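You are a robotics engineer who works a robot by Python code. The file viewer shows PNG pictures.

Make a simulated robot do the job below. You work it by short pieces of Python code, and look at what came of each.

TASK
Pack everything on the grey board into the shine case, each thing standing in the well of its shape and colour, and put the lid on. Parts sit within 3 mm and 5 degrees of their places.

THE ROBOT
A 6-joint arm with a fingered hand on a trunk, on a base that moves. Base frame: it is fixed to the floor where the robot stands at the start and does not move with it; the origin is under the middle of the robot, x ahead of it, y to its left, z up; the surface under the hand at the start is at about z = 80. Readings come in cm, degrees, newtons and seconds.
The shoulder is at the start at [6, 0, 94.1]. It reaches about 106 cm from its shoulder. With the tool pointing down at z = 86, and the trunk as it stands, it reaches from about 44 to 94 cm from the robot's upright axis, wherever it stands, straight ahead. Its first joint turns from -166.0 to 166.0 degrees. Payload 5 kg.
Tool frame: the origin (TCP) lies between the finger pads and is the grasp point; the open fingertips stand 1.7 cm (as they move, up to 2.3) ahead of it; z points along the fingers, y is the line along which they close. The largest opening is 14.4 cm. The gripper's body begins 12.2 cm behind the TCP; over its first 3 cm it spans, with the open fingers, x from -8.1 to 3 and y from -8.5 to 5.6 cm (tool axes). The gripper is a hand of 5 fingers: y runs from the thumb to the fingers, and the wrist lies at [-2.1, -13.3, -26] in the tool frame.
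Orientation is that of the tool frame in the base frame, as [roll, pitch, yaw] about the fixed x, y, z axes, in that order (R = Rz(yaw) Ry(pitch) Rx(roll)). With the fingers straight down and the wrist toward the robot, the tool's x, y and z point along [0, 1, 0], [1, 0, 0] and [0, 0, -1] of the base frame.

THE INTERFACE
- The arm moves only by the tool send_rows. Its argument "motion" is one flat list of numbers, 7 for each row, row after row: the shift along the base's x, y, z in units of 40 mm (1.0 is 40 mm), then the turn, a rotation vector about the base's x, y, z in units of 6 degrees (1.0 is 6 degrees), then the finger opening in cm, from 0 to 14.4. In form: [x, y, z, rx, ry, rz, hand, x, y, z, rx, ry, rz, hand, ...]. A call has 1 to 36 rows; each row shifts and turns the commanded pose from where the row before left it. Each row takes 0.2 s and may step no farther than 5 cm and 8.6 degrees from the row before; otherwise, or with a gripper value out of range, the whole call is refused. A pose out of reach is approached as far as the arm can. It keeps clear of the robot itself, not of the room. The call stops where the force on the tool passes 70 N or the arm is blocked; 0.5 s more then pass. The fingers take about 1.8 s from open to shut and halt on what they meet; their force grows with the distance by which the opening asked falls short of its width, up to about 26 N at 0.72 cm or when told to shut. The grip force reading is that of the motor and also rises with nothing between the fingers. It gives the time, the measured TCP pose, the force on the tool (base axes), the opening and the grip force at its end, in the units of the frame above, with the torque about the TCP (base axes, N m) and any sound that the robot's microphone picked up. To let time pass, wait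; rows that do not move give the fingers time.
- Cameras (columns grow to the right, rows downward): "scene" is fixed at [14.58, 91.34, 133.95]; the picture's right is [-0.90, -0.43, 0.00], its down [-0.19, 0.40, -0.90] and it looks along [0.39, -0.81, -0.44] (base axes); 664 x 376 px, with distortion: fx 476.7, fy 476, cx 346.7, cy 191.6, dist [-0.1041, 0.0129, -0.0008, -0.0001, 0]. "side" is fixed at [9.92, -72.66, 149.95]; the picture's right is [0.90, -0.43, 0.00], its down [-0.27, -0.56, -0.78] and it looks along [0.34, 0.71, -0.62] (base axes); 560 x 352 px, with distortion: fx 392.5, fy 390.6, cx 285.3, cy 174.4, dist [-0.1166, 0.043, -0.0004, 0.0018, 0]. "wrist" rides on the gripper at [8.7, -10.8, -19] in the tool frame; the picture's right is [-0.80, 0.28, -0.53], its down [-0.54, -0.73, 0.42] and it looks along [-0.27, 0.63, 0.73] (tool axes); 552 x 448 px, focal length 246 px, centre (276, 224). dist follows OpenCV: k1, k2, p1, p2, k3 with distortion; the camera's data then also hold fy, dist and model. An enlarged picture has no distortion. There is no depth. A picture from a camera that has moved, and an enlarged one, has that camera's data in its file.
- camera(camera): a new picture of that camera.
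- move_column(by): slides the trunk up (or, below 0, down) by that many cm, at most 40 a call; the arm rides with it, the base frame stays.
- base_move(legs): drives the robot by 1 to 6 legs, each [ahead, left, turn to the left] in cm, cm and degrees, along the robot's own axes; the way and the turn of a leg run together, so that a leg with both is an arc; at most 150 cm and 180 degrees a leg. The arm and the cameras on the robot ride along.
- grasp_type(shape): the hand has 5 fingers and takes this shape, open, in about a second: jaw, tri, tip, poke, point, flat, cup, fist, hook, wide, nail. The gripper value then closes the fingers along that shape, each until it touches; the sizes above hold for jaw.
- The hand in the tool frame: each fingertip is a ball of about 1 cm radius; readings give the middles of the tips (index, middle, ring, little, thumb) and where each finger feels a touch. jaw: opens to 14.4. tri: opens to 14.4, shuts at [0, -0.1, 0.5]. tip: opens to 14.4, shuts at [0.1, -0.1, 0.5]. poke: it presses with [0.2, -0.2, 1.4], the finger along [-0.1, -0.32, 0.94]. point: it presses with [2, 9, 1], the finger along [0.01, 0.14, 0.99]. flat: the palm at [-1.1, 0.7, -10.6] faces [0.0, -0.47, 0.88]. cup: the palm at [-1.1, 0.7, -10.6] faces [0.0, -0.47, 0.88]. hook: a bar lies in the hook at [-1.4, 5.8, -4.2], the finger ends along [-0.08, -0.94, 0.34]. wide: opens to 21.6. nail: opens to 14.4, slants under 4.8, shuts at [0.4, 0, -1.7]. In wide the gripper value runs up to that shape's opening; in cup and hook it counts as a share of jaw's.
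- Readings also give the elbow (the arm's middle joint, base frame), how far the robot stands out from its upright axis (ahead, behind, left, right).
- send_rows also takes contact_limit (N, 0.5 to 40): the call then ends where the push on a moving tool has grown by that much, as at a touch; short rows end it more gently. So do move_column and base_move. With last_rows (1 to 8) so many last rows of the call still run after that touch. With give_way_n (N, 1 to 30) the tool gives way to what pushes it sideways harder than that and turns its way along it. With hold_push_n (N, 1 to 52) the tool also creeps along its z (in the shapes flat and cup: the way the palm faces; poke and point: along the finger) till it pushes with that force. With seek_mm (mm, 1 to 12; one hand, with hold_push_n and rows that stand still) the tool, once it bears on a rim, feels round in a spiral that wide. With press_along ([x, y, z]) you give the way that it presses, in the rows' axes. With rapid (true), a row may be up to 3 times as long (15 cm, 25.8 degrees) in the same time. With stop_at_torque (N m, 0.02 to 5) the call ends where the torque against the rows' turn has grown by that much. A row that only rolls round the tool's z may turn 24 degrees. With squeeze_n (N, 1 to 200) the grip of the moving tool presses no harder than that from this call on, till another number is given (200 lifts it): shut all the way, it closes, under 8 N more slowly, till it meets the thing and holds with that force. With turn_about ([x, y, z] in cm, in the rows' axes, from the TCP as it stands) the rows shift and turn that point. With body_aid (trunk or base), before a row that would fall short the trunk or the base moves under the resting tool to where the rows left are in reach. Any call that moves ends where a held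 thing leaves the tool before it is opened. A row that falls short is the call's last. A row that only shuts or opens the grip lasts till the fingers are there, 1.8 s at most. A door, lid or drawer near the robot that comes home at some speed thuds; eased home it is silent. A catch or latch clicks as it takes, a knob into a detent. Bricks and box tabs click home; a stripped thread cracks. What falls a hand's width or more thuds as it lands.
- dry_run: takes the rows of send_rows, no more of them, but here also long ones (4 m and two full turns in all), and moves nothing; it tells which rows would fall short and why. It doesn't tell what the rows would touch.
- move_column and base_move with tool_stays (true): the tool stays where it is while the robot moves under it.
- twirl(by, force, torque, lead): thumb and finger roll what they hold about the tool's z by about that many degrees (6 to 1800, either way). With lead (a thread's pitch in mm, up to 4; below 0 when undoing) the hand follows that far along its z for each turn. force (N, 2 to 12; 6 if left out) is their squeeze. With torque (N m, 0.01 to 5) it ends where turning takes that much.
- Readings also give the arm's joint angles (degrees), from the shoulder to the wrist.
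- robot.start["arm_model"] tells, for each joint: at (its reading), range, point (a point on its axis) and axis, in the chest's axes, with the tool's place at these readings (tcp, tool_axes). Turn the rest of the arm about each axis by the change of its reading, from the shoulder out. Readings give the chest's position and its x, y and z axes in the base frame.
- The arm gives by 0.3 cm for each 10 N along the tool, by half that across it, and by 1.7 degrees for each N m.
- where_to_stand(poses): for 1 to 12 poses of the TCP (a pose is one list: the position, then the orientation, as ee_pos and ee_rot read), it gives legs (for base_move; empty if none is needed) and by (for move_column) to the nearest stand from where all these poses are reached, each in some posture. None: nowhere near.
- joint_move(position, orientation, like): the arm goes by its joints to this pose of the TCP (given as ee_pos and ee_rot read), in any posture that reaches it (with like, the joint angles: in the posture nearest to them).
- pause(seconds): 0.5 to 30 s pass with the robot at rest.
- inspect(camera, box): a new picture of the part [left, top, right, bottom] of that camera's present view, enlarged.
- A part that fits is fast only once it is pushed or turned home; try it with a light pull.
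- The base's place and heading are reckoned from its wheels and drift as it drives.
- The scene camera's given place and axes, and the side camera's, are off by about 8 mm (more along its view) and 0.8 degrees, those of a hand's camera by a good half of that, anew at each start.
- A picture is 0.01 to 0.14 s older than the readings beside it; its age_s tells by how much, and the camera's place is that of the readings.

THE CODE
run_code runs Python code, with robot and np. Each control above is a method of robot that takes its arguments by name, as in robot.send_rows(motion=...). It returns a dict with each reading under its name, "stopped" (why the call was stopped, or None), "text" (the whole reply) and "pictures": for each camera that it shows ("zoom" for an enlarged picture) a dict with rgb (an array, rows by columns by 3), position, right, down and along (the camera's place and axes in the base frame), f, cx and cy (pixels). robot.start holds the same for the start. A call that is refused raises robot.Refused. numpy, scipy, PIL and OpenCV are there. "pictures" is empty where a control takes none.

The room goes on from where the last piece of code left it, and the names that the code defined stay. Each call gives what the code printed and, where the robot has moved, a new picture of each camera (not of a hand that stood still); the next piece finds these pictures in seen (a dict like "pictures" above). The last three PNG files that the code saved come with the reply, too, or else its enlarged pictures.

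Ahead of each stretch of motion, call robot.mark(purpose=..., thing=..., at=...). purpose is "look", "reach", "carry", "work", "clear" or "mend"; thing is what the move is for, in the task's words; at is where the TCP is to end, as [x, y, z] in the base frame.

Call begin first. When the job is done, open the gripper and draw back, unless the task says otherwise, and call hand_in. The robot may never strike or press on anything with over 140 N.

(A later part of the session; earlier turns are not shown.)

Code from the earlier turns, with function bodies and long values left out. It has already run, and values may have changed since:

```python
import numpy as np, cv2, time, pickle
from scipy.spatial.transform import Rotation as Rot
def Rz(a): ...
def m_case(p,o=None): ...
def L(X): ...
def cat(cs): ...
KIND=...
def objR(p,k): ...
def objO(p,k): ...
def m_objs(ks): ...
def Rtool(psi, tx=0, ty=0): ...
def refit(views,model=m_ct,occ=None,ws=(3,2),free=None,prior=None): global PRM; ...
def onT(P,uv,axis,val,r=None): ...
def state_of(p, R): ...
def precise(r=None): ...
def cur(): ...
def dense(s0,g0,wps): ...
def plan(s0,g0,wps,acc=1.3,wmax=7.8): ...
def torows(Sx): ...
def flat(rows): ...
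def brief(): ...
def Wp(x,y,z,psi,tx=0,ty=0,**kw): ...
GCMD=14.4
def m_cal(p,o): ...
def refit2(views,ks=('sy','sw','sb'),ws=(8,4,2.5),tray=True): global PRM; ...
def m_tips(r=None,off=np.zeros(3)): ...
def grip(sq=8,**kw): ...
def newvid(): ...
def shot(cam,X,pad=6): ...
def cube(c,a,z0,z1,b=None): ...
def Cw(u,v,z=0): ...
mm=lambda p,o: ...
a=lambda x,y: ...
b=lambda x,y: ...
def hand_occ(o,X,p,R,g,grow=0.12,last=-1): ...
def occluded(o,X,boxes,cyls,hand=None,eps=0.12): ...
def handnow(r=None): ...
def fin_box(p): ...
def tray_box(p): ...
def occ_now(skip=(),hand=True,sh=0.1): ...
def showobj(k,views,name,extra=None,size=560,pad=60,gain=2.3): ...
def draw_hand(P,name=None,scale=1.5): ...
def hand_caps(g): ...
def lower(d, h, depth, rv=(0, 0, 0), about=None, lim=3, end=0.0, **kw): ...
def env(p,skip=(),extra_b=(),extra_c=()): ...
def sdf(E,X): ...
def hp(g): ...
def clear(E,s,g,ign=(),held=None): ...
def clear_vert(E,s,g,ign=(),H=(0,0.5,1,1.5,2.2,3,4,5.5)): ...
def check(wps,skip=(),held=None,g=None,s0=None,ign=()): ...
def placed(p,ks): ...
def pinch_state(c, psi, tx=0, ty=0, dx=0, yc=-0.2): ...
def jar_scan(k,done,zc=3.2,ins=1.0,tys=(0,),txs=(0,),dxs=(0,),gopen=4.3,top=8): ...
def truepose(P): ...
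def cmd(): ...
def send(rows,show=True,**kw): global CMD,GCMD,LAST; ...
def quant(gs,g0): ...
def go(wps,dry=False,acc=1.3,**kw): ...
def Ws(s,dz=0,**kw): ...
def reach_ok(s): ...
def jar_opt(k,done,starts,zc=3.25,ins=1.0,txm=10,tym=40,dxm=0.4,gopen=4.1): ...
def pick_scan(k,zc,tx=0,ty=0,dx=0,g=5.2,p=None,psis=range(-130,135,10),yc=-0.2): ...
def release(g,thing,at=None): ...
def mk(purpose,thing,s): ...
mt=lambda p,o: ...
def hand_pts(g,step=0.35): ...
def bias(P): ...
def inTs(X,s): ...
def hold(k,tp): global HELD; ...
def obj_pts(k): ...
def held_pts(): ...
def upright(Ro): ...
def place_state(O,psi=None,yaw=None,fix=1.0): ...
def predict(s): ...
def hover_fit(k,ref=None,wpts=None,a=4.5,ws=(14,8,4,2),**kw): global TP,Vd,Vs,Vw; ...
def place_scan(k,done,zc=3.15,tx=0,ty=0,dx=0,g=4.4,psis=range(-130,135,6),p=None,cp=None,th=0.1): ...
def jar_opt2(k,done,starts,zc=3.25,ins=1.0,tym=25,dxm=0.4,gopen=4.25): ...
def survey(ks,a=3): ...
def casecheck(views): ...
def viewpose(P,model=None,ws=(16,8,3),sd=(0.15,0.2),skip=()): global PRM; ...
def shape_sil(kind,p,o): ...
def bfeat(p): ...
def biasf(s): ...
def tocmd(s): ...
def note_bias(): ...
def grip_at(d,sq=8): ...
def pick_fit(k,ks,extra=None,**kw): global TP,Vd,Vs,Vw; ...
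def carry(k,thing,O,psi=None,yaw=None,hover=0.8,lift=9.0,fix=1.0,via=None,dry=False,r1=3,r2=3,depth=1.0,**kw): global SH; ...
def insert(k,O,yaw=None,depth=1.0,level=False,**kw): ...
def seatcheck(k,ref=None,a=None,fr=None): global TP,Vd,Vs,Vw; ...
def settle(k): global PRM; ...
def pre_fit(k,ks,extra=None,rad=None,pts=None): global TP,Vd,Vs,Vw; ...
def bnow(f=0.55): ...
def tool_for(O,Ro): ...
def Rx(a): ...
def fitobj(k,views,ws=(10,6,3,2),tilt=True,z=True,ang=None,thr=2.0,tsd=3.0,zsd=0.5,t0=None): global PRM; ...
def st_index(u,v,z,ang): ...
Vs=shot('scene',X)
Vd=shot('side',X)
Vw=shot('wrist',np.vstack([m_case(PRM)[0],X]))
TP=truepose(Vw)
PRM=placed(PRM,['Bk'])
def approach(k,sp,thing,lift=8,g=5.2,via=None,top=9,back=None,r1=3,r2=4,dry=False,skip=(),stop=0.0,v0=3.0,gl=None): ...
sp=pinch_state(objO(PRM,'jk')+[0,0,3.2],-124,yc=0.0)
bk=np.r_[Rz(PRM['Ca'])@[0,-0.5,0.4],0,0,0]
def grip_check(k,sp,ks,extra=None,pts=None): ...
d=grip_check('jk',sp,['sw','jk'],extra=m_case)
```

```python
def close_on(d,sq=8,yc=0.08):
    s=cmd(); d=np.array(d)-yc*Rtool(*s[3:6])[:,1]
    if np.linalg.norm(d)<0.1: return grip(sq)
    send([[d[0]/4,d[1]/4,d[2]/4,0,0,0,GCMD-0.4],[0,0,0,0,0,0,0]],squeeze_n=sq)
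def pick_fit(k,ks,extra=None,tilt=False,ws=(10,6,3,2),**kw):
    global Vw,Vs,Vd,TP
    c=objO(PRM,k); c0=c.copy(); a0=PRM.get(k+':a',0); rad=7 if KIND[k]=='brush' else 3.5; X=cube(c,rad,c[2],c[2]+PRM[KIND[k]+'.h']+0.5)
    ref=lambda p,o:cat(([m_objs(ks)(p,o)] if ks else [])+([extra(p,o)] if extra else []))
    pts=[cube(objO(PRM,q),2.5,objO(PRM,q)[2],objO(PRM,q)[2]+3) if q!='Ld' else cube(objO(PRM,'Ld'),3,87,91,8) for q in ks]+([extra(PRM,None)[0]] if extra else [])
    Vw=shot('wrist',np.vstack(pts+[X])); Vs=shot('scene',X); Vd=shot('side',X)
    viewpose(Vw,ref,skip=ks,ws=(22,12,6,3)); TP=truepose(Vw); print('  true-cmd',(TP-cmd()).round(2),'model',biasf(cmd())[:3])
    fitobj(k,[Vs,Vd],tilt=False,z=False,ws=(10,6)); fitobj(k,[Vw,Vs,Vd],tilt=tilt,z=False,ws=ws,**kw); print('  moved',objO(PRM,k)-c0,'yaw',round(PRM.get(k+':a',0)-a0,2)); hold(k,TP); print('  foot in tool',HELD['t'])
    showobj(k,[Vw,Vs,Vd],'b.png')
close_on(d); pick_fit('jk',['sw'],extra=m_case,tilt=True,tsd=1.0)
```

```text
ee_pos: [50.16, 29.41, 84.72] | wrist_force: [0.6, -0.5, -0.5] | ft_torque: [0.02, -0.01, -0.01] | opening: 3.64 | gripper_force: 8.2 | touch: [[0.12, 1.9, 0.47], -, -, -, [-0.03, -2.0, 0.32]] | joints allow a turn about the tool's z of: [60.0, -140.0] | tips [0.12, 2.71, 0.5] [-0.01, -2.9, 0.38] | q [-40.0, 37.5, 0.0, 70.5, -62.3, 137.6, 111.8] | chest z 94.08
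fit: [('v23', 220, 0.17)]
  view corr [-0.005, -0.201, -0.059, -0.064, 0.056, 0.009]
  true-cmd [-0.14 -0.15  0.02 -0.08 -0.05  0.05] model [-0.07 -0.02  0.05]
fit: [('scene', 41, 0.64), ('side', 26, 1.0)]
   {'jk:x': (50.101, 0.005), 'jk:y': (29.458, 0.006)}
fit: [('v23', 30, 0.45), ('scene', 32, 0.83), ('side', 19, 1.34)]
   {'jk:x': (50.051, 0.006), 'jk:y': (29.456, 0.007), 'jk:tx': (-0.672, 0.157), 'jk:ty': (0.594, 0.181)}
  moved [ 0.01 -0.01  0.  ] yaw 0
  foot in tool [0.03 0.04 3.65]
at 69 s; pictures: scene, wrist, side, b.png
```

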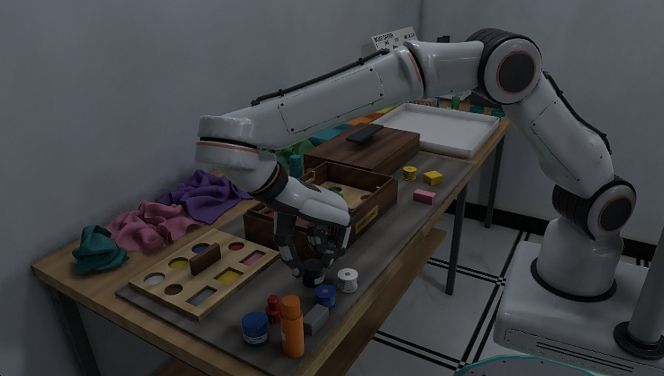

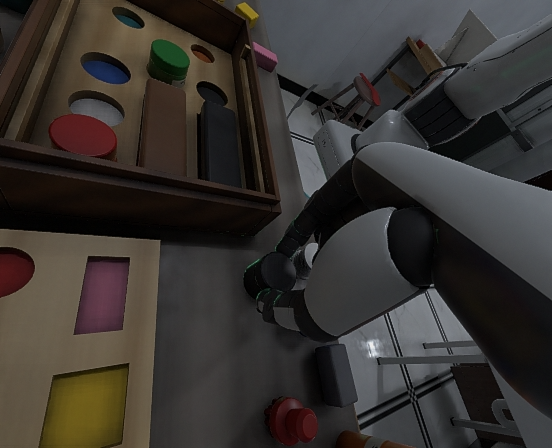

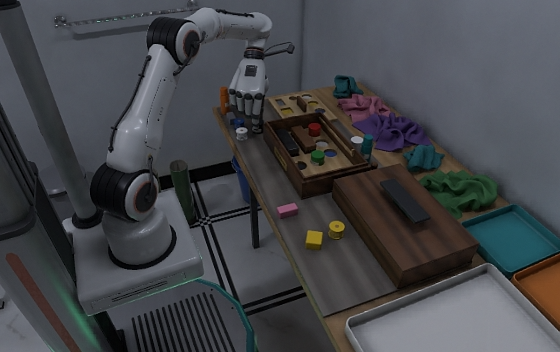

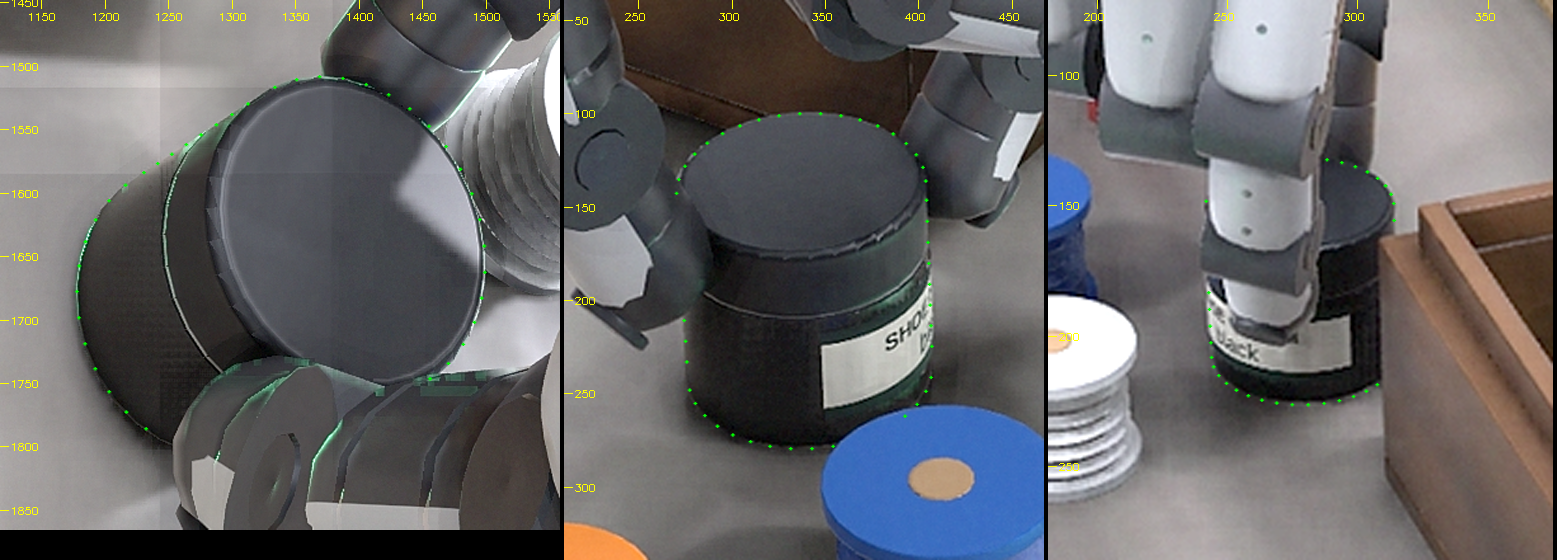

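```python
def insert(k,O,yaw=None,depth=1.0,level=False,relax=0.45,**kw):
    o=objO(PRM,k); rv=np.zeros(3)
    if level: rv[:2]=-PRM.get(k+':tx',0),-PRM.get(k+':ty',0)
    if yaw is not None: rv[2]=((yaw-PRM[k+':a']+90)%180-90)
    lever=o-TP[:3]; d=(np.array(O)-o)-np.cross(np.radians(rv),lever)
    d=d+relax*((TP-cmd())-biasf(cmd()))[:3]; print('  correction',d[:2].round(2),rv.round(2))
    c0=cmd(); lower(d[:2],o[2]-O[2],depth,rv=rv,**kw)
    PRM[k+':x'],PRM[k+':y']=O[0],O[1]; PRM[k+':z']=o[2]+(cmd()[2]-c0[2])
    if yaw is not None: PRM[k+':a']+=rv[2]
    if level: PRM[k+':tx']=PRM[k+':ty']=0.
E=env(PRM,skip=['jk'])
for psi in(-116,-113,-110,-107): print(psi,[ (round(c[0],2),)+c[1:] for c in (clear_vert(E,place_state(Cw(-5.6,-3.5,-1),psi,fix=0.3),g_) for g_ in(3.5,4.2))])
carry('jk','black jar',Cw(-5.6,-3.5),psi=-111,fix=0.3,lift=9.5,r1=2.5,r2=3)
hover_fit('jk'); note_bias()
```

```text
-116 [(0.17, 'ledge', 'DIP'), (-0.09, 'ledge', 'DIP')]
-113 [(0.25, 'ledge', 'DIP'), (0.14, 'ledge', 'DIP')]
-110 [(0.46, 'ledge', 'DIP'), (0.32, 'Bk', 't_dist')]
-107 [(0.57, 'Bk', 't_dist'), (0.28, 'Bk', 't_dist')]
  clear: {'wall': (1.17, 'DIP', [50.2, 29.4, 84.7, -124.1]), 'ledge': (0.41, 'DIP', [52.8, 5.0, 87.1, -111.0])} | ik err 0.0115 end q [-20.  17.   0.  98. -63. 111. 101.] min |j6| 111
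ee_pos: [52.87, 5.02, 87.08] | wrist_force: [0.8, -0.3, -0.8] | ft_torque: [0.0, -0.01, -0.03] | opening: 3.64 | gripper_force: 7.6 | touch: [[0.12, 1.88, 0.5], -, -, -, [0.01, -2.08, 0.43]] | joints allow a turn about the tool's z of: [100.0, -100.0] | tips [0.11, 2.73, 0.52] [-0.01, -2.9, 0.38] | q [-20.0, 16.5, 0.0, 98.4, -63.0, 111.2, 100.7] | chest z 94.08
  rows 14 cmd [  52.83    5.03   87.11 -111.      0.22    0.09] read-cmd [ 0.04 -0.01 -0.03 -0.23 -0.09 -0.05]
fit: [('v24', 227, 0.39)]
  view corr [0.048, -0.083, 0.031, 0.044, 0.128, 0.034]
  true [  52.88    4.9    87.07 -111.2     0.13   -0.1 ] true-cmd [ 0.05 -0.13 -0.04 -0.2  -0.09 -0.19]
fit: [('v24', 35, 0.34), ('scene', 19, 0.13), ('side', 23, 0.64)]
   {'jk:x': (52.924, 0.005), 'jk:y': (4.882, 0.006), 'jk:z': (83.425, 0.006), 'jk:tx': (-0.034, 0.16), 'jk:ty': (0.007, 0.176)}
  vs predicted [0.03 0.02 0.01] case frame [-5.57 -3.57  0.73]
at 73 s; pictures: scene, wrist, side, a.png
```

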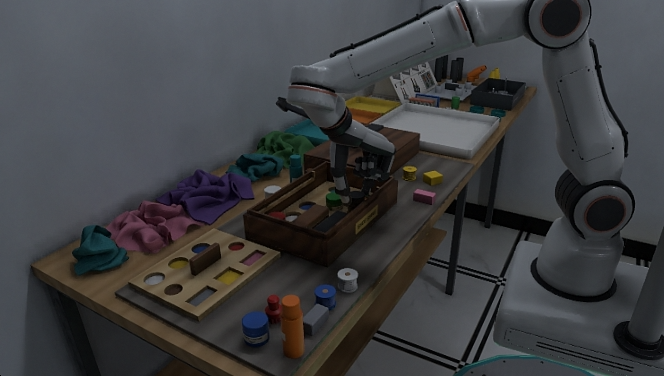

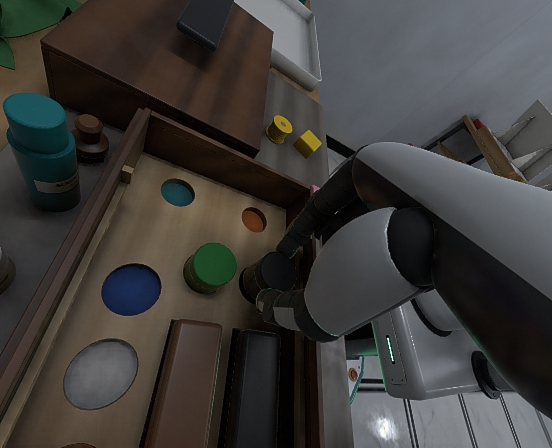

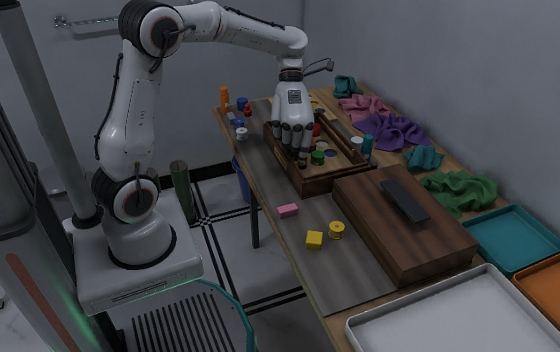

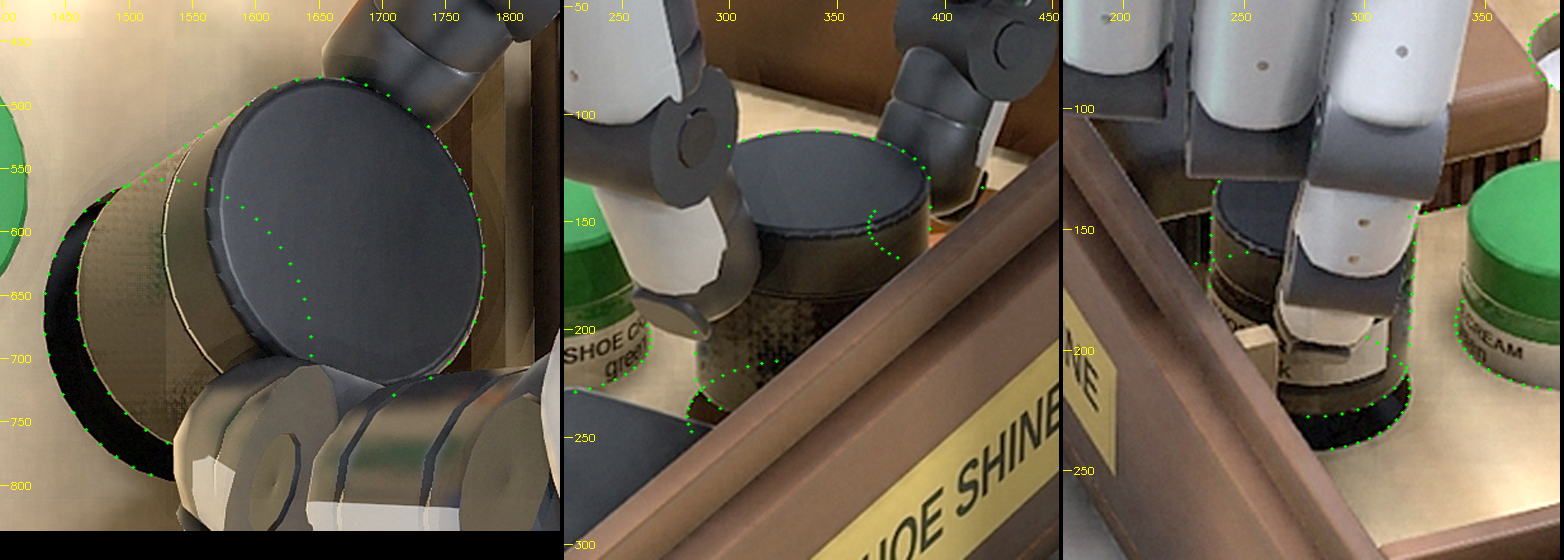

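```python
insert('jk',Cw(-5.6,-3.5)); seatcheck('jk')
settle('jk')
print('teal pick'); pick_scan('bt',8.9,g=4.0,yc=0.05,psis=range(-120,0,15))
print('teal place'); place_scan('bt',[],zc=8.9,g=3.6,psis=range(-120,0,15))
p_=placed(PRM,['bt'])
for ty in(0,6,12):
    print('white pick',ty); pick_scan('jw',3.25,0,ty,-0.4,g=5.0,yc=0.05,p=p_,psis=range(-100,-60,8))
    print('white place',ty); place_scan('jw',['bt'],zc=3.25,ty=ty,dx=-0.4,g=4.1,psis=range(-76,-62,2))
```

```text
correction [-0.02  0.03] [0. 0. 0.]
ee_pos: [52.8, 5.05, 85.62] | wrist_force: [-0.9, -0.5, -0.7] | ft_torque: [-0.02, -0.01, -0.01] | opening: 3.64 | gripper_force: 8.1 | touch: [[0.18, 1.8, 0.54], -, -, -, [-0.01, -1.9, 0.32]] | joints allow a turn about the tool's z of: [100.0, -100.0] | tips [0.11, 2.73, 0.52] [-0.01, -2.9, 0.38] | q [-20.0, 17.3, 0.0, 99.6, -61.7, 108.6, 102.9] | chest z 94.08
  moved [-0.07  0.03 -1.46  0.17  0.16 -0.06] foot at -0.73
fit: [('v25', 194, 0.42)]
  view corr [-0.044, -0.241, 0.08, 0.025, 0.069, -0.167]
  true-cmd [ 0.05 -0.14  0.15 -0.23  0.08 -0.18]
fit: [('v25', 25, 0.36), ('scene', 11, 0.25), ('side', 10, 0.64)]
   {'jk:x': (52.875, 0.02), 'jk:y': (4.872, 0.017), 'jk:z': (81.86, 0.008), 'jk:tx': (-0.844, 0.384), 'jk:ty': (0.269, 0.482)}
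  seat [-5.61 -3.59 -0.83]
teal pick
  bt -120 2.52 ('wall', 'i_dist') (False, array([ -23.,  118.,    0.,    2., -103.,   98., -172.]), 0.06)
  bt -105 3.10 ('wall', 'i_dist') (True, array([-11.,  43.,   0.,  54., -77., 124.,  72.]), 0.19)
  bt -90 3.30 ('wall', 't_dist') (True, array([-11.,  36.,   0.,  66., -70., 106.,  72.]), 0.25)
  bt -75 2.60 ('wall', 't_dist') (True, array([-11.,  29.,   0.,  76., -65.,  90.,  69.]), 0.3)
  bt -60 2.03 ('wall', 't_dist') (True, array([-10.,  23.,   0.,  84., -60.,  76.,  64.]), 0.33)
  bt -45 1.63 ('wall', 't_dist') (True, array([ -8.,  19.,   0.,  91., -54.,  61.,  55.]), 0.33)
  bt -30 1.40 ('wall', 't_dist') (True, array([ -5.,  16.,   0.,  95., -44.,  49.,  40.]), 0.31)
  bt -15 1.31 ('wall', 't_dist') (True, array([ -1.,  14.,   0.,  97., -27.,  40.,  17.]), 0.27)
teal place
  bt -120 1.83 ('wall', 'i_dist') (True, array([ -8.,  30.,   0.,  74., -72., 125.,  86.]), 0.25)
  bt -105 1.78 ('wall', 'i_dist') (True, array([-10.,  24.,   0.,  82., -69., 111.,  83.]), 0.3)
  bt -90 1.77 ('wall', 'i_dist') (True, array([-10.,  19.,   0.,  90., -67.,  97.,  80.]), 0.34)
  bt -75 1.80 ('wall', 'i_dist') (True, array([-10.,  13.,   0.,  97., -64.,  84.,  74.]), 0.37)
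  bt -60 1.90 ('wall', 'i_dist') (True, array([ -8.,   8.,   0., 104., -60.,  70.,  67.]), 0.38)
  bt -45 2.11 ('wall', 'i_dist') (True, array([ -5.,   4.,   0., 108., -53.,  57.,  56.]), 0.35)
  bt -30 2.33 ('wall', 'i_dist') (True, array([ -2.,   1.,   0., 112., -42.,  45.,  39.]), 0.28)
  bt -15 2.20 ('wall', 'i_dist') (True, array([  3.,  -0.,   0., 113., -23.,  36.,  12.]), 0.23)
white pick 0
  jw -100 1.25 ('wall', 'r_prox') (True, array([-17.,  49.,   0.,  51., -74., 120.,  77.]), 0.18)
  jw -92 1.30 ('wall', 'r_mid') (True, array([-17.,  45.,   0.,  58., -70., 110.,  77.]), 0.22)
  jw -84 1.51 ('wall', 'r_mid') (True, array([-17.,  41.,   0.,  65., -68., 101.,  77.]), 0.25)
  jw -76 1.26 ('wall', 'IP') (True, array([-17.,  37.,   0.,  71., -66.,  93.,  76.]), 0.28)
  jw -68 0.58 ('wall', 'IP') (True, array([-17.,  34.,   0.,  76., -64.,  84.,  74.]), 0.3)
white place 0
  jw -72 0.19 ('jr', 't_dist') (True, array([-25.,  25.,   0.,  89., -65.,  89.,  84.]), 0.34)
  jw -70 0.21 ('ledge', 'DIP') (True, array([-25.,  24.,   0.,  90., -64.,  88.,  83.]), 0.34)
  jw -68 0.11 ('ledge', 'DIP') (True, array([-25.,  23.,   0.,  91., -64.,  86.,  83.]), 0.35)
white pick 6
  jw -100 0.69 ('wall', 'r_prox') (True, array([-18.,  44.,   0.,  61., -70., 110.,  89.]), 0.23)
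  jw -92 0.74 ('wall', 'r_mid') (True, array([-18.,  40.,   0.,  67., -68., 101.,  89.]), 0.26)
  jw -84 0.82 ('wall', 'r_mid') (True, array([-18.,  36.,   0.,  73., -66.,  92.,  88.]), 0.29)
  jw -76 0.95 ('wall', 'IP') (True, array([-17.,  33.,   0.,  79., -64.,  84.,  86.]), 0.31)
  jw -68 0.35 ('wall', 'IP') (True, array([-17.,  30.,   0.,  83., -62.,  75.,  83.]), 0.32)
white place 6
  jw -74 0.13 ('jr', 't_dist') (True, array([-25.,  22.,   0.,  94., -64.,  84.,  94.]), 0.36)
  jw -72 0.25 ('jr', 't_dist') (True, array([-25.,  21.,   0.,  95., -64.,  82.,  93.]), 0.36)
  jw -70 0.36 ('jr', 't_dist') (True, array([-25.,  20.,   0.,  97., -64.,  80.,  92.]), 0.36)
  jw -68 0.23 ('ledge', 'DIP') (True, array([-25.,  19.,   0.,  97., -64.,  78.,  91.]), 0.36)
white pick 12
  jw -100 0.18 ('wall', 'r_prox') (True, array([-19.,  39.,   0.,  69., -69., 101., 100.]), 0.26)
  jw -92 0.18 ('wall', 'r_mid') (True, array([-19.,  35.,   0.,  75., -67.,  92.,  99.]), 0.29)
  jw -84 0.16 ('wall', 'r_mid') (True, array([-18.,  32.,   0.,  81., -66.,  84.,  98.]), 0.31)
  jw -76 0.55 ('wall', 'r_mid') (True, array([-17.,  29.,   0.,  86., -64.,  75.,  96.]), 0.33)
white place 12
  jw -74 0.18 ('jr', 't_dist') (True, array([-26.,  18.,   0., 100., -65.,  76., 103.]), 0.37)
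  jw -72 0.30 ('jr', 't_dist') (True, array([-26.,  17.,   0., 102., -65.,  75., 102.]), 0.37)
  jw -70 0.41 ('jr', 't_dist') (True, array([-25.,  17.,   0., 102., -64.,  73., 101.]), 0.37)
  jw -68 0.35 ('ledge', 'DIP') (True, array([-25.,  16.,   0., 103., -64.,  71., 101.]), 0.37)
  jw -66 0.21 ('ledge', 'DIP') (True, array([-25.,  15.,   0., 104., -64.,  69., 100.]), 0.37)
at 75 s; pictures: scene, wrist, side, a.png
```

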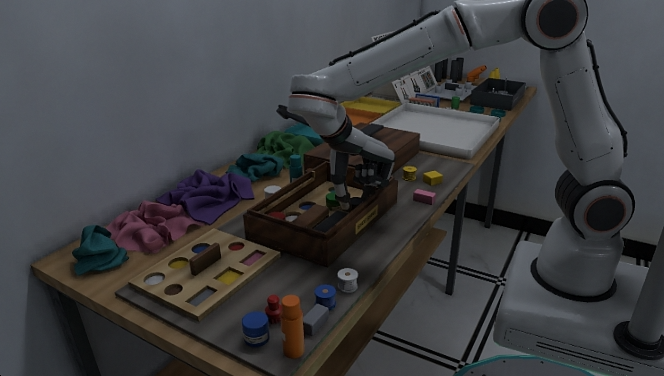

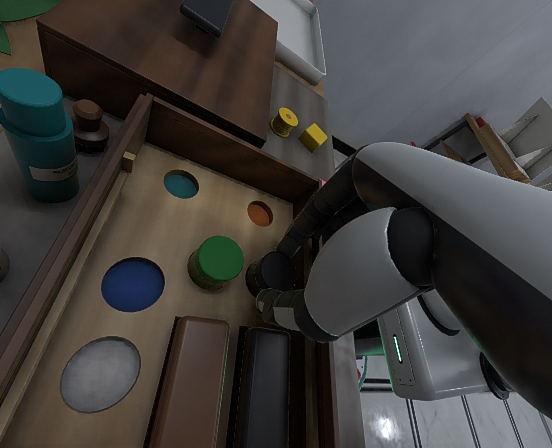

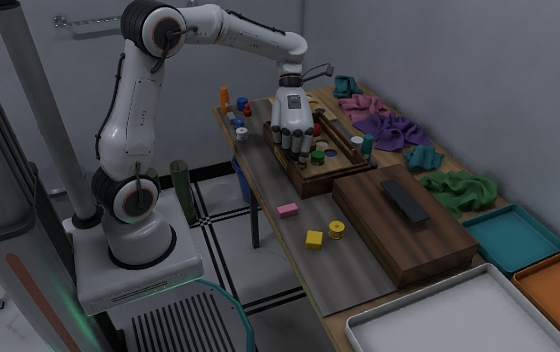

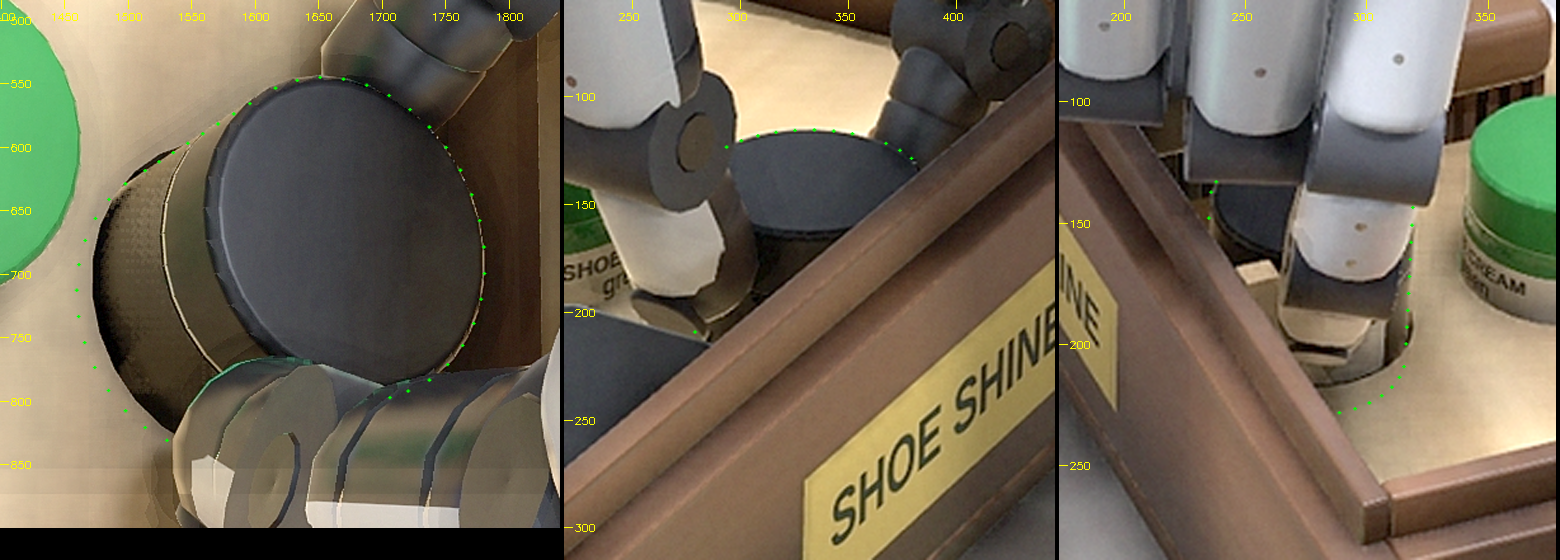

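```python
release(4.2,'black jar'); brief()
sp=pinch_state(objO(PRM,'bt')+[0,0,8.85],-80,yc=0.08)
s=cmd(); t=tocmd(sp); wps=[Ws(s,9.5,r=4,v=3),Ws(t,5.0,r=2,g=4.2),Ws(t,v=1.1)]
check(wps,skip=['jk']); 
mk('reach','teal bottle',sp); go(wps)
d=grip_check('bt',sp,['bt','jw'],extra=m_case)
```

```text
ee_pos: [52.8, 5.07, 85.58] | wrist_force: [-0.1, -0.6, -0.5] | mean force: [-0.11, -0.13, -0.12] | ft_torque: [0.0, 0.0, 0.01] | opening: 4.03 | gripper_force: 0.1 | joints allow a turn about the tool's z of: [100.0, -100.0] | tips [0.0, 2.98, 0.55] [-0.07, -3.17, 0.43] | q [-20.0, 17.4, 0.0, 99.6, -61.6, 108.5, 103.0] | chest z 94.08
  clear: {'ledge': (0.22, 'DIP', [52.8, 5.1, 85.6, -111.1]), 'bt': (0.73, 'i_dist', [71.5, -0.5, 90.3, -80.0])} | ik err 0.0000 end q [-11.  31.   0.  73. -67.  95.  71.] min |j6| 95
ee_pos: [71.64, -0.84, 90.27] | wrist_force: [0.3, -0.1, -0.2] | ft_torque: [0.03, -0.01, 0.01] | opening: 4.27 | gripper_force: 0.0 | joints allow a turn about the tool's z of: [40.0, -190.0] | tips [-0.02, 3.09, 0.6] [-0.07, -3.17, 0.43] | q [-11.2, 30.7, 0.0, 73.2, -66.6, 95.3, 70.6] | chest z 94.07
  rows 13 cmd [ 71.53  -0.53  90.31 -80.     0.     0.  ] read-cmd [ 0.11 -0.31 -0.04  0.01 -0.07 -0.08]
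fit: [('v26', 224, 0.51)]
  view corr [0.249, -0.007, -0.067, -0.035, 0.072, -0.022]
  true-cmd [ 0.14 -0.05 -0.01 -0.01 -0.1  -0.16] model [0.04 0.05 0.09]
  needed shift [-0.1   0.1   0.09] in tool [-0.08 -0.12 -0.09]
at 79 s; pictures: scene, wrist, side, a.png
```

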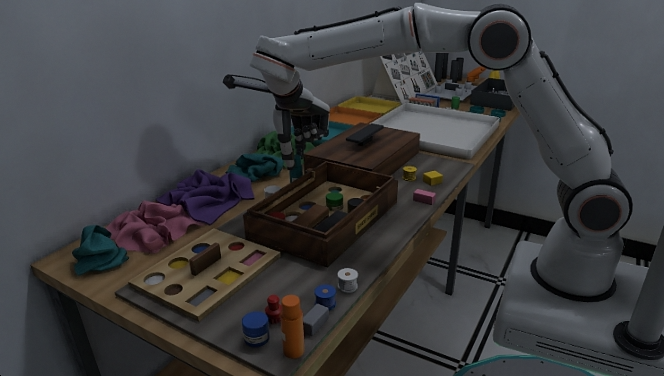

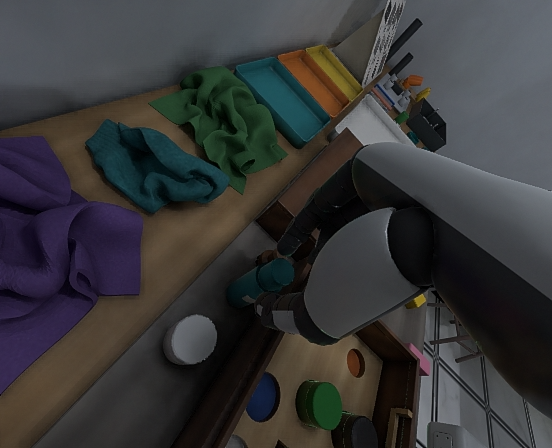

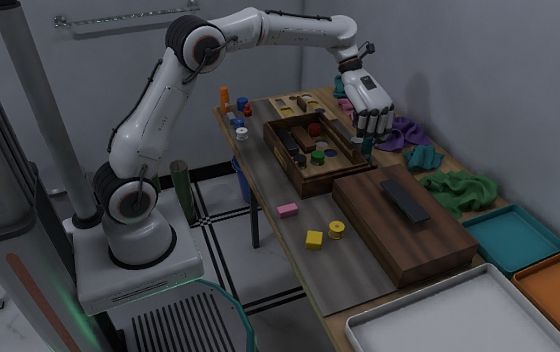

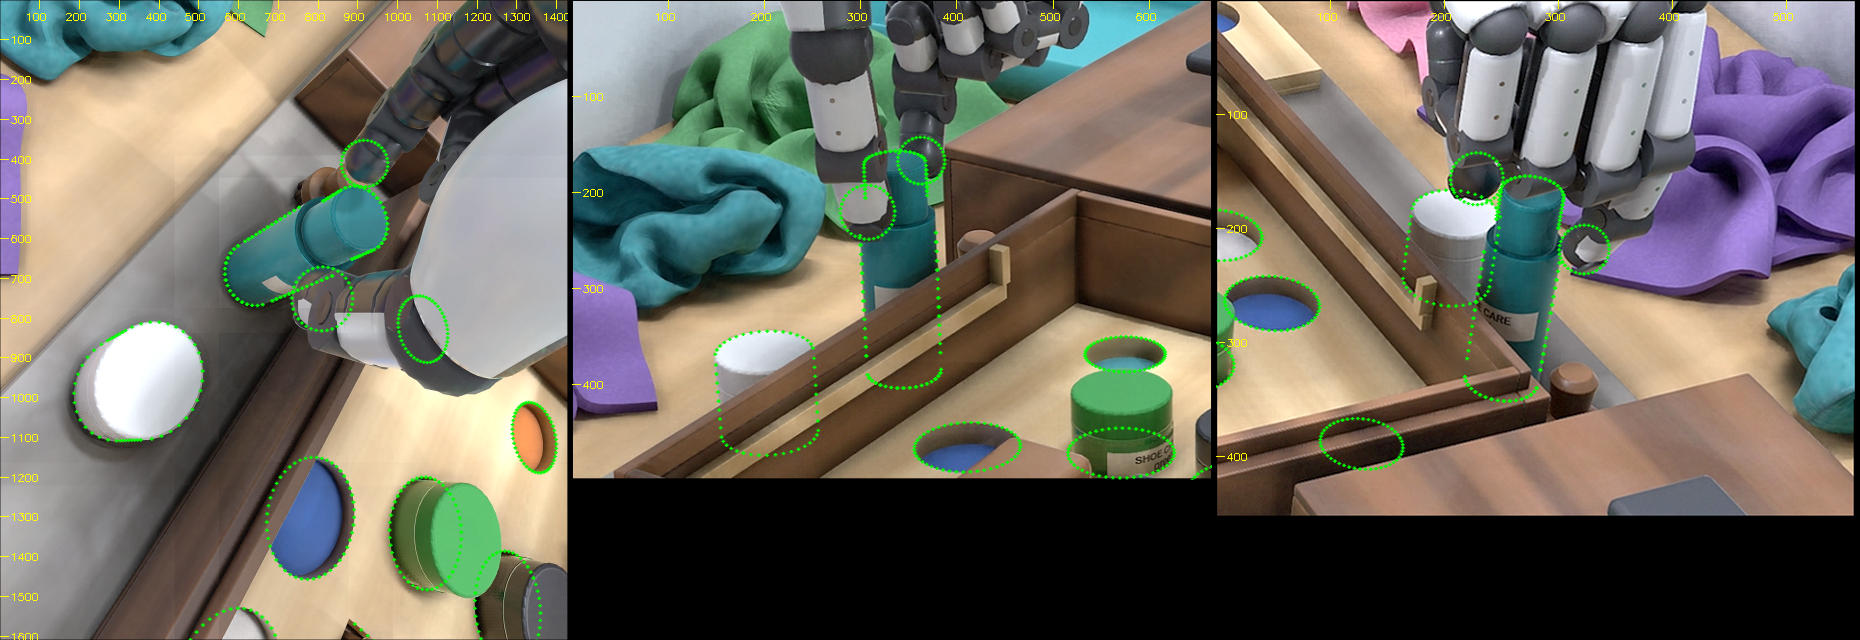

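```python
close_on(d*[1,1,0],yc=0.0,sq=9); pick_fit('bt',['jw'],extra=m_case,tilt=True,tsd=1.5)
```

```text
ee_pos: [71.41, -0.54, 90.25] | wrist_force: [0.1, 0.4, 0.1] | ft_torque: [0.01, -0.05, 0.01] | opening: 2.33 | gripper_force: 8.7 | touch: [[0.1, 1.18, 0.51], -, -, -, [0.0, -1.39, 0.38]] | joints allow a turn about the tool's z of: [40.0, -190.0] | tips [0.05, 1.91, 0.45] [0.02, -2.28, 0.38] | q [-11.2, 30.5, 0.0, 73.5, -66.5, 95.3, 70.7] | chest z 94.07
fit: [('v27', 158, 0.34)]
  view corr [0.098, 0.13, -0.057, -0.021, 0.166, 0.024]
  true-cmd [ 0.12 -0.08 -0.05 -0.02 -0.01 -0.25] model [0.08 0.01 0.05]
fit: [('scene', 28, 0.32), ('side', 37, 0.79)]
   {'bt:x': (71.567, 0.004), 'bt:y': (-0.462, 0.005)}
fit: [('v27', 61, 0.66), ('scene', 24, 0.84), ('side', 30, 0.71)]
   {'bt:x': (71.619, 0.004), 'bt:y': (-0.553, 0.004), 'bt:tx': (-0.794, 0.038), 'bt:ty': (-0.185, 0.033)}
  moved [0.03 0.01 0.  ] yaw 0
  foot in tool [0.1  0.05 9.17]
at 81 s; pictures: scene, wrist, side, b.png
```

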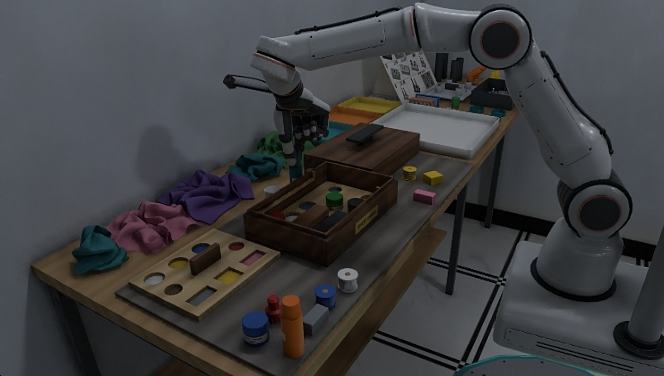

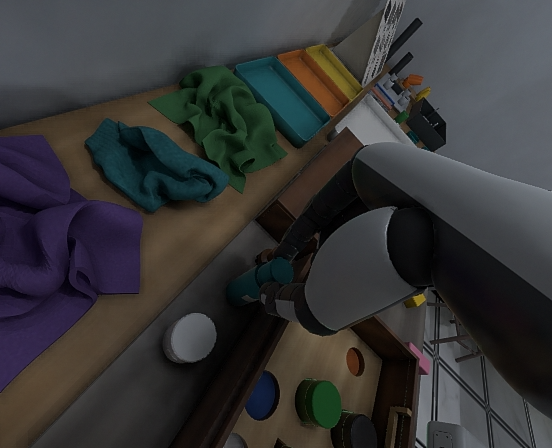

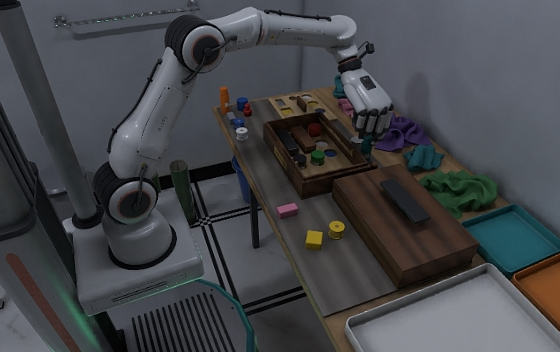

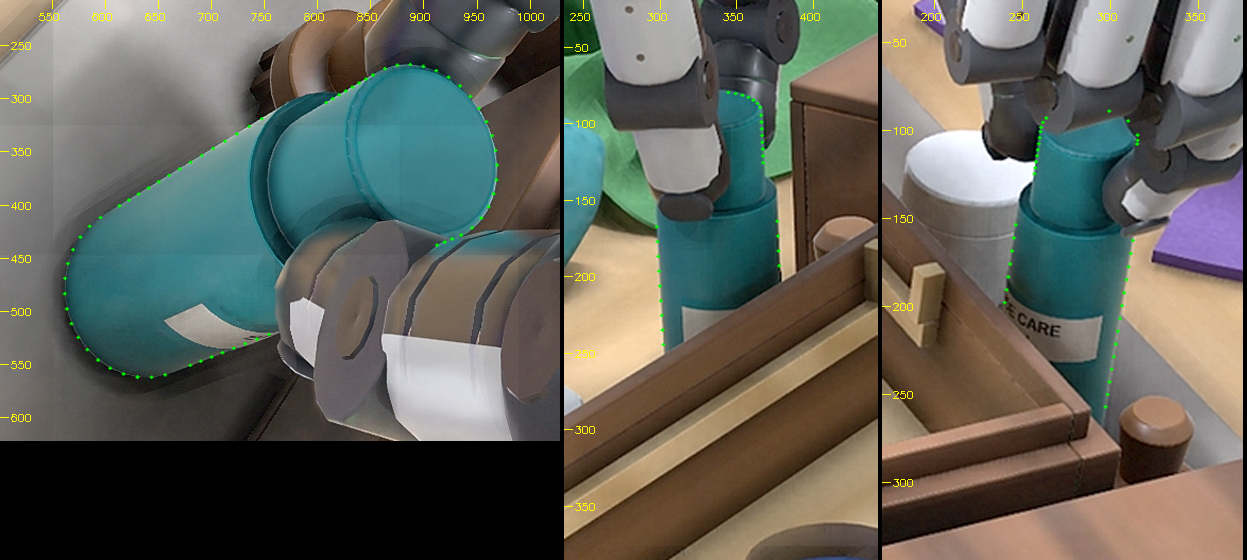

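```python
carry('bt','teal bottle',Cw(4.5,-11.2),psi=-80,fix=0.8,lift=9.3,r1=2.5,r2=2.5)
hover_fit('bt',a=3.5); note_bias()
```

```text
clear: {'wall': (1.57, 'held', [71.4, -0.5, 91.9, -80.0]), 'ledge': (2.43, 'held', [68.5, -1.4, 99.6, -80.0])} | ik err 0.0000 end q [-10.  14.   0.  94. -65.  91.  73.] min |j6| 91
ee_pos: [62.32, -3.6, 92.61] | wrist_force: [-0.6, 0.2, -0.4] | ft_torque: [0.03, 0.01, 0.02] | opening: 2.31 | gripper_force: 9.5 | touch: [[0.13, 1.21, 0.52], -, -, -, [-0.01, -1.34, 0.45]] | joints allow a turn about the tool's z of: [70.0, -190.0] | tips [0.09, 1.98, 0.48] [0.02, -2.28, 0.38] | q [-9.7, 14.0, 0.0, 93.5, -64.6, 90.6, 73.1] | chest z 94.08
  rows 10 cmd [ 62.25  -3.53  92.63 -80.     0.64  -0.29] read-cmd [ 0.07 -0.07 -0.02  0.02 -0.03 -0.12]
fit: [('v28', 178, 0.31)]
  view corr [0.148, -0.079, -0.026, 0.002, 0.042, 0.069]
  true [ 62.36  -3.56  92.63 -79.91   0.61  -0.45] true-cmd [ 0.11 -0.03  0.01  0.09 -0.02 -0.16]
fit: [('v28', 61, 0.43), ('scene', 58, 0.55), ('side', 28, 0.72)]
   {'bt:x': (62.397, 0.003), 'bt:y': (-3.493, 0.005), 'bt:z': (83.426, 0.007), 'bt:tx': (0.332, 0.039), 'bt:ty': (0.056, 0.03)}
  vs predicted [ 0.02  0.02 -0.04] case frame [  4.52 -11.2    0.73]
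at 84 s; pictures: scene, wrist, side, a.png
```

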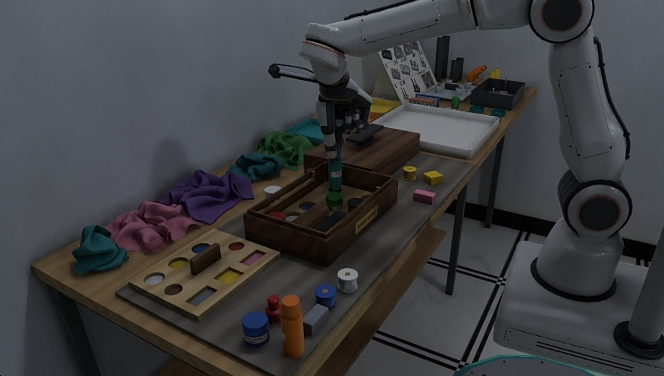

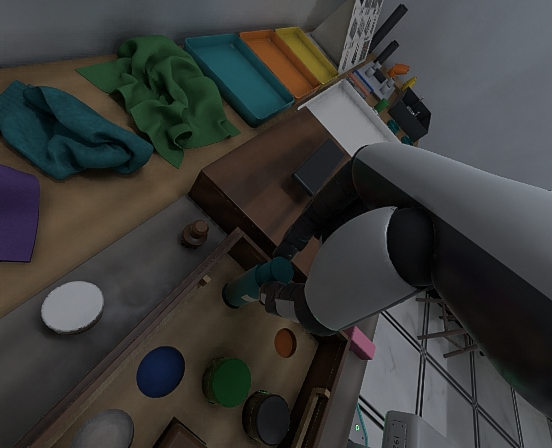

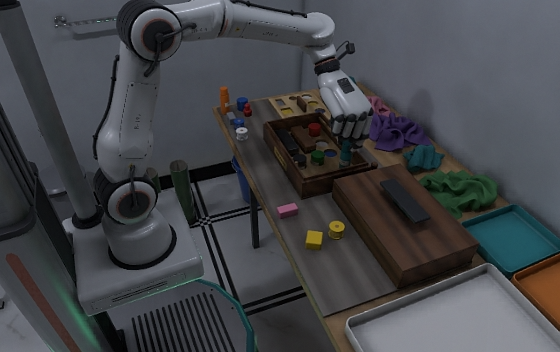

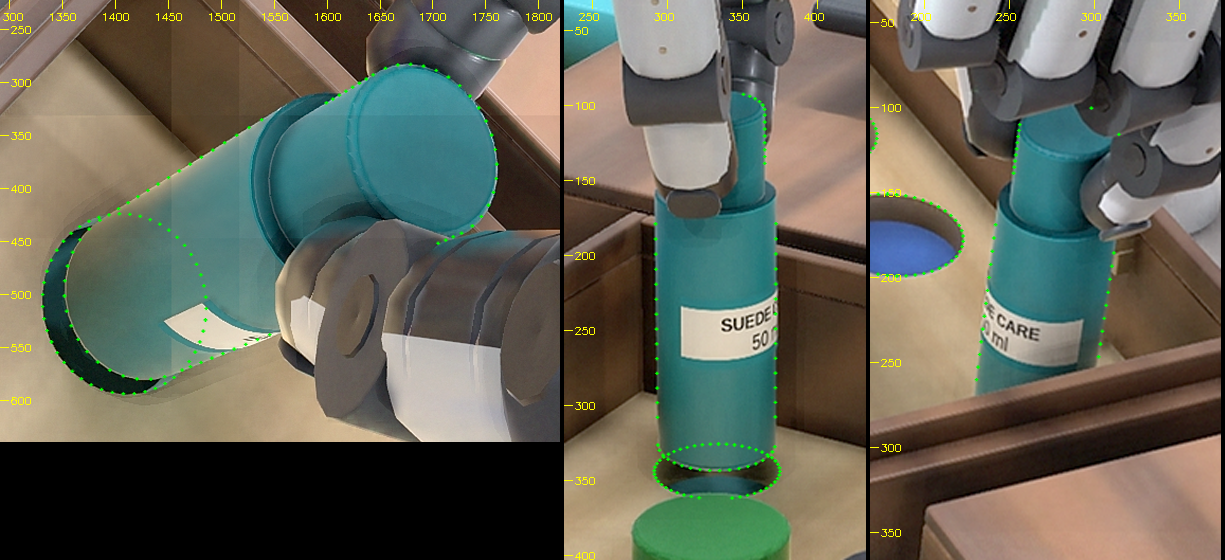

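```python
insert('bt',Cw(4.5,-11.2),relax=0.25,end=-0.06); seatcheck('bt')
```

```text
correction [-0.01  0.  ] [0. 0. 0.]
ee_pos: [62.25, -3.74, 90.89] | wrist_force: [0.1, 0.2, -0.4] | ft_torque: [-0.04, -0.05, 0.0] | opening: 2.31 | gripper_force: 8.9 | touch: [[0.1, 1.32, 0.51], -, -, -, [-0.02, -1.29, 0.37]] | joints allow a turn about the tool's z of: [70.0, -70.0] | tips [0.09, 1.98, 0.48] [0.12, -2.23, 0.33] | q [-9.6, 14.6, 0.0, 95.2, -64.0, 88.2, 75.5] | chest z 94.08
  moved [-0.07 -0.14 -1.72  0.11  0.03  0.  ] foot at -0.99
fit: [('v29', 161, 0.37)]
  view corr [0.103, 0.003, 0.049, -0.04, 0.022, -0.02]
  true-cmd [ 0.13 -0.08  0.08  0.12 -0.03 -0.14]
fit: [('v29', 52, 0.34), ('scene', 34, 0.57), ('side', 19, 0.6)]
   {'bt:x': (62.417, 0.004), 'bt:y': (-3.56, 0.007), 'bt:z': (81.762, 0.011), 'bt:tx': (-0.011, 0.066), 'bt:ty': (0.149, 0.042)}
  seat [  4.54 -11.27  -0.93]
at 86 s; pictures: scene, wrist, side, a.png
```

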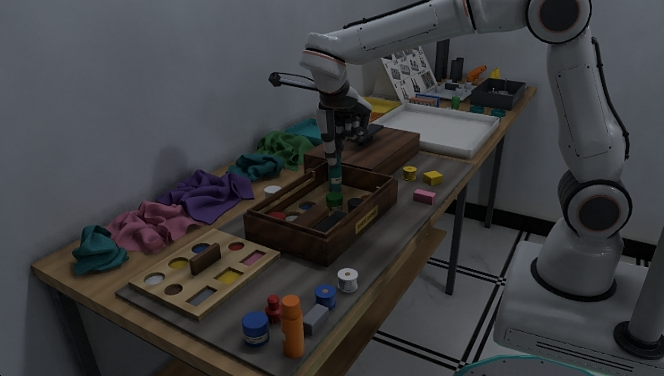

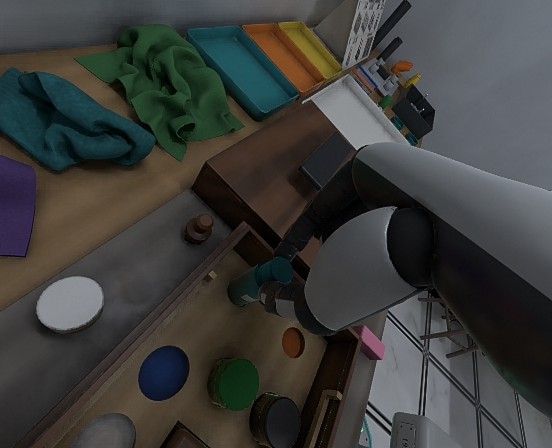

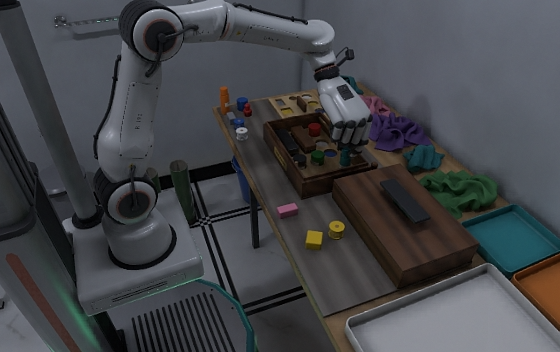

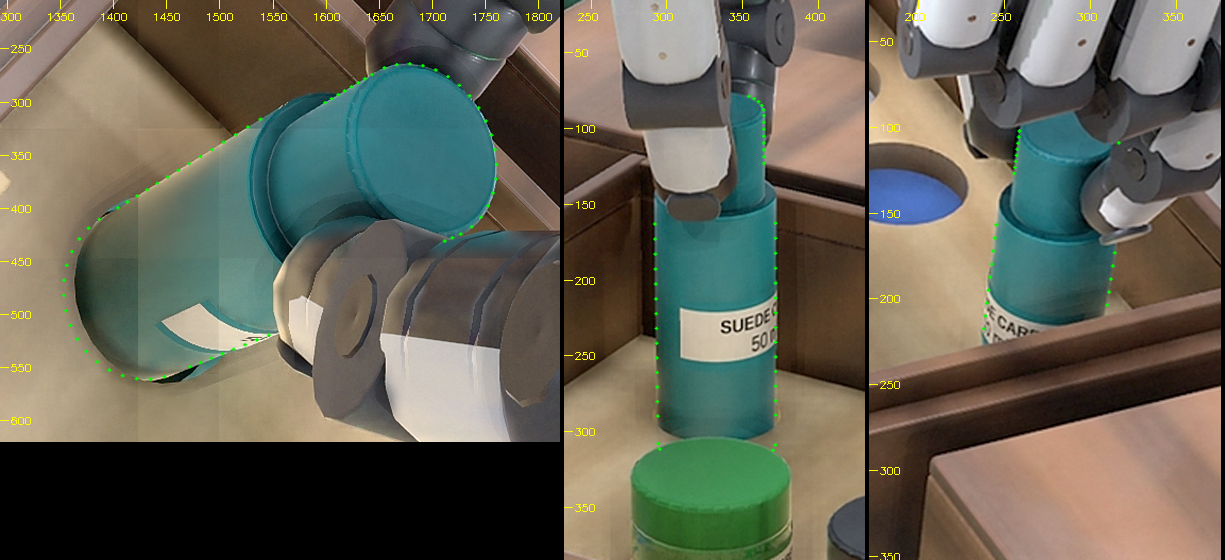

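```python
settle('bt'); release(4.4,'teal bottle')
sp=pinch_state(objO(PRM,'jw')+[0,0,3.25],-79,0,9,-0.38,yc=0.0)
approach('jw',sp,'white jar',lift=4.5,g=5.0,top=8.5,r1=1.5,r2=3.5)
d=grip_check('jw',sp,['jw','db','bt'],extra=m_case)
```

```text
clear: {'bt': (0.92, 't_dist', [62.2, -3.8, 90.9, -79.9]), 'wall': (0.64, 'r_mid', [73.1, 6.7, 84.7, -79.0])} | ik err 0.0000 end q [-18.  32.   0.  81. -64.  82.  92.] min |j6| 82
ee_pos: [73.09, 6.39, 84.72] | wrist_force: [-0.5, -0.6, -0.6] | ft_torque: [-0.01, -0.01, 0.01] | opening: 4.91 | gripper_force: 0.0 | joints allow a turn about the tool's z of: [60.0, -70.0] | tips [0.02, 3.48, 0.62] [0.03, -3.63, 0.4] | q [-17.6, 31.5, 0.0, 81.0, -64.6, 82.1, 91.6] | chest z 94.08
  rows 11 cmd [ 73.1    6.69  84.73 -79.    -0.     9.  ] read-cmd [-0.01 -0.3  -0.01 -0.02 -0.12 -0.09]
fit: [('v30', 163, 0.28)]
  view corr [0.018, 0.086, 0.022, 0.024, -0.032, -0.014]
  true-cmd [ 0.11  0.03 -0.   -0.03 -0.1  -0.06] model [0.05 0.03 0.05]
  needed shift [-0.06 -0.    0.06] in tool [-0.06 -0.01 -0.06]
at 91 s; pictures: scene, wrist, side, a.png
```

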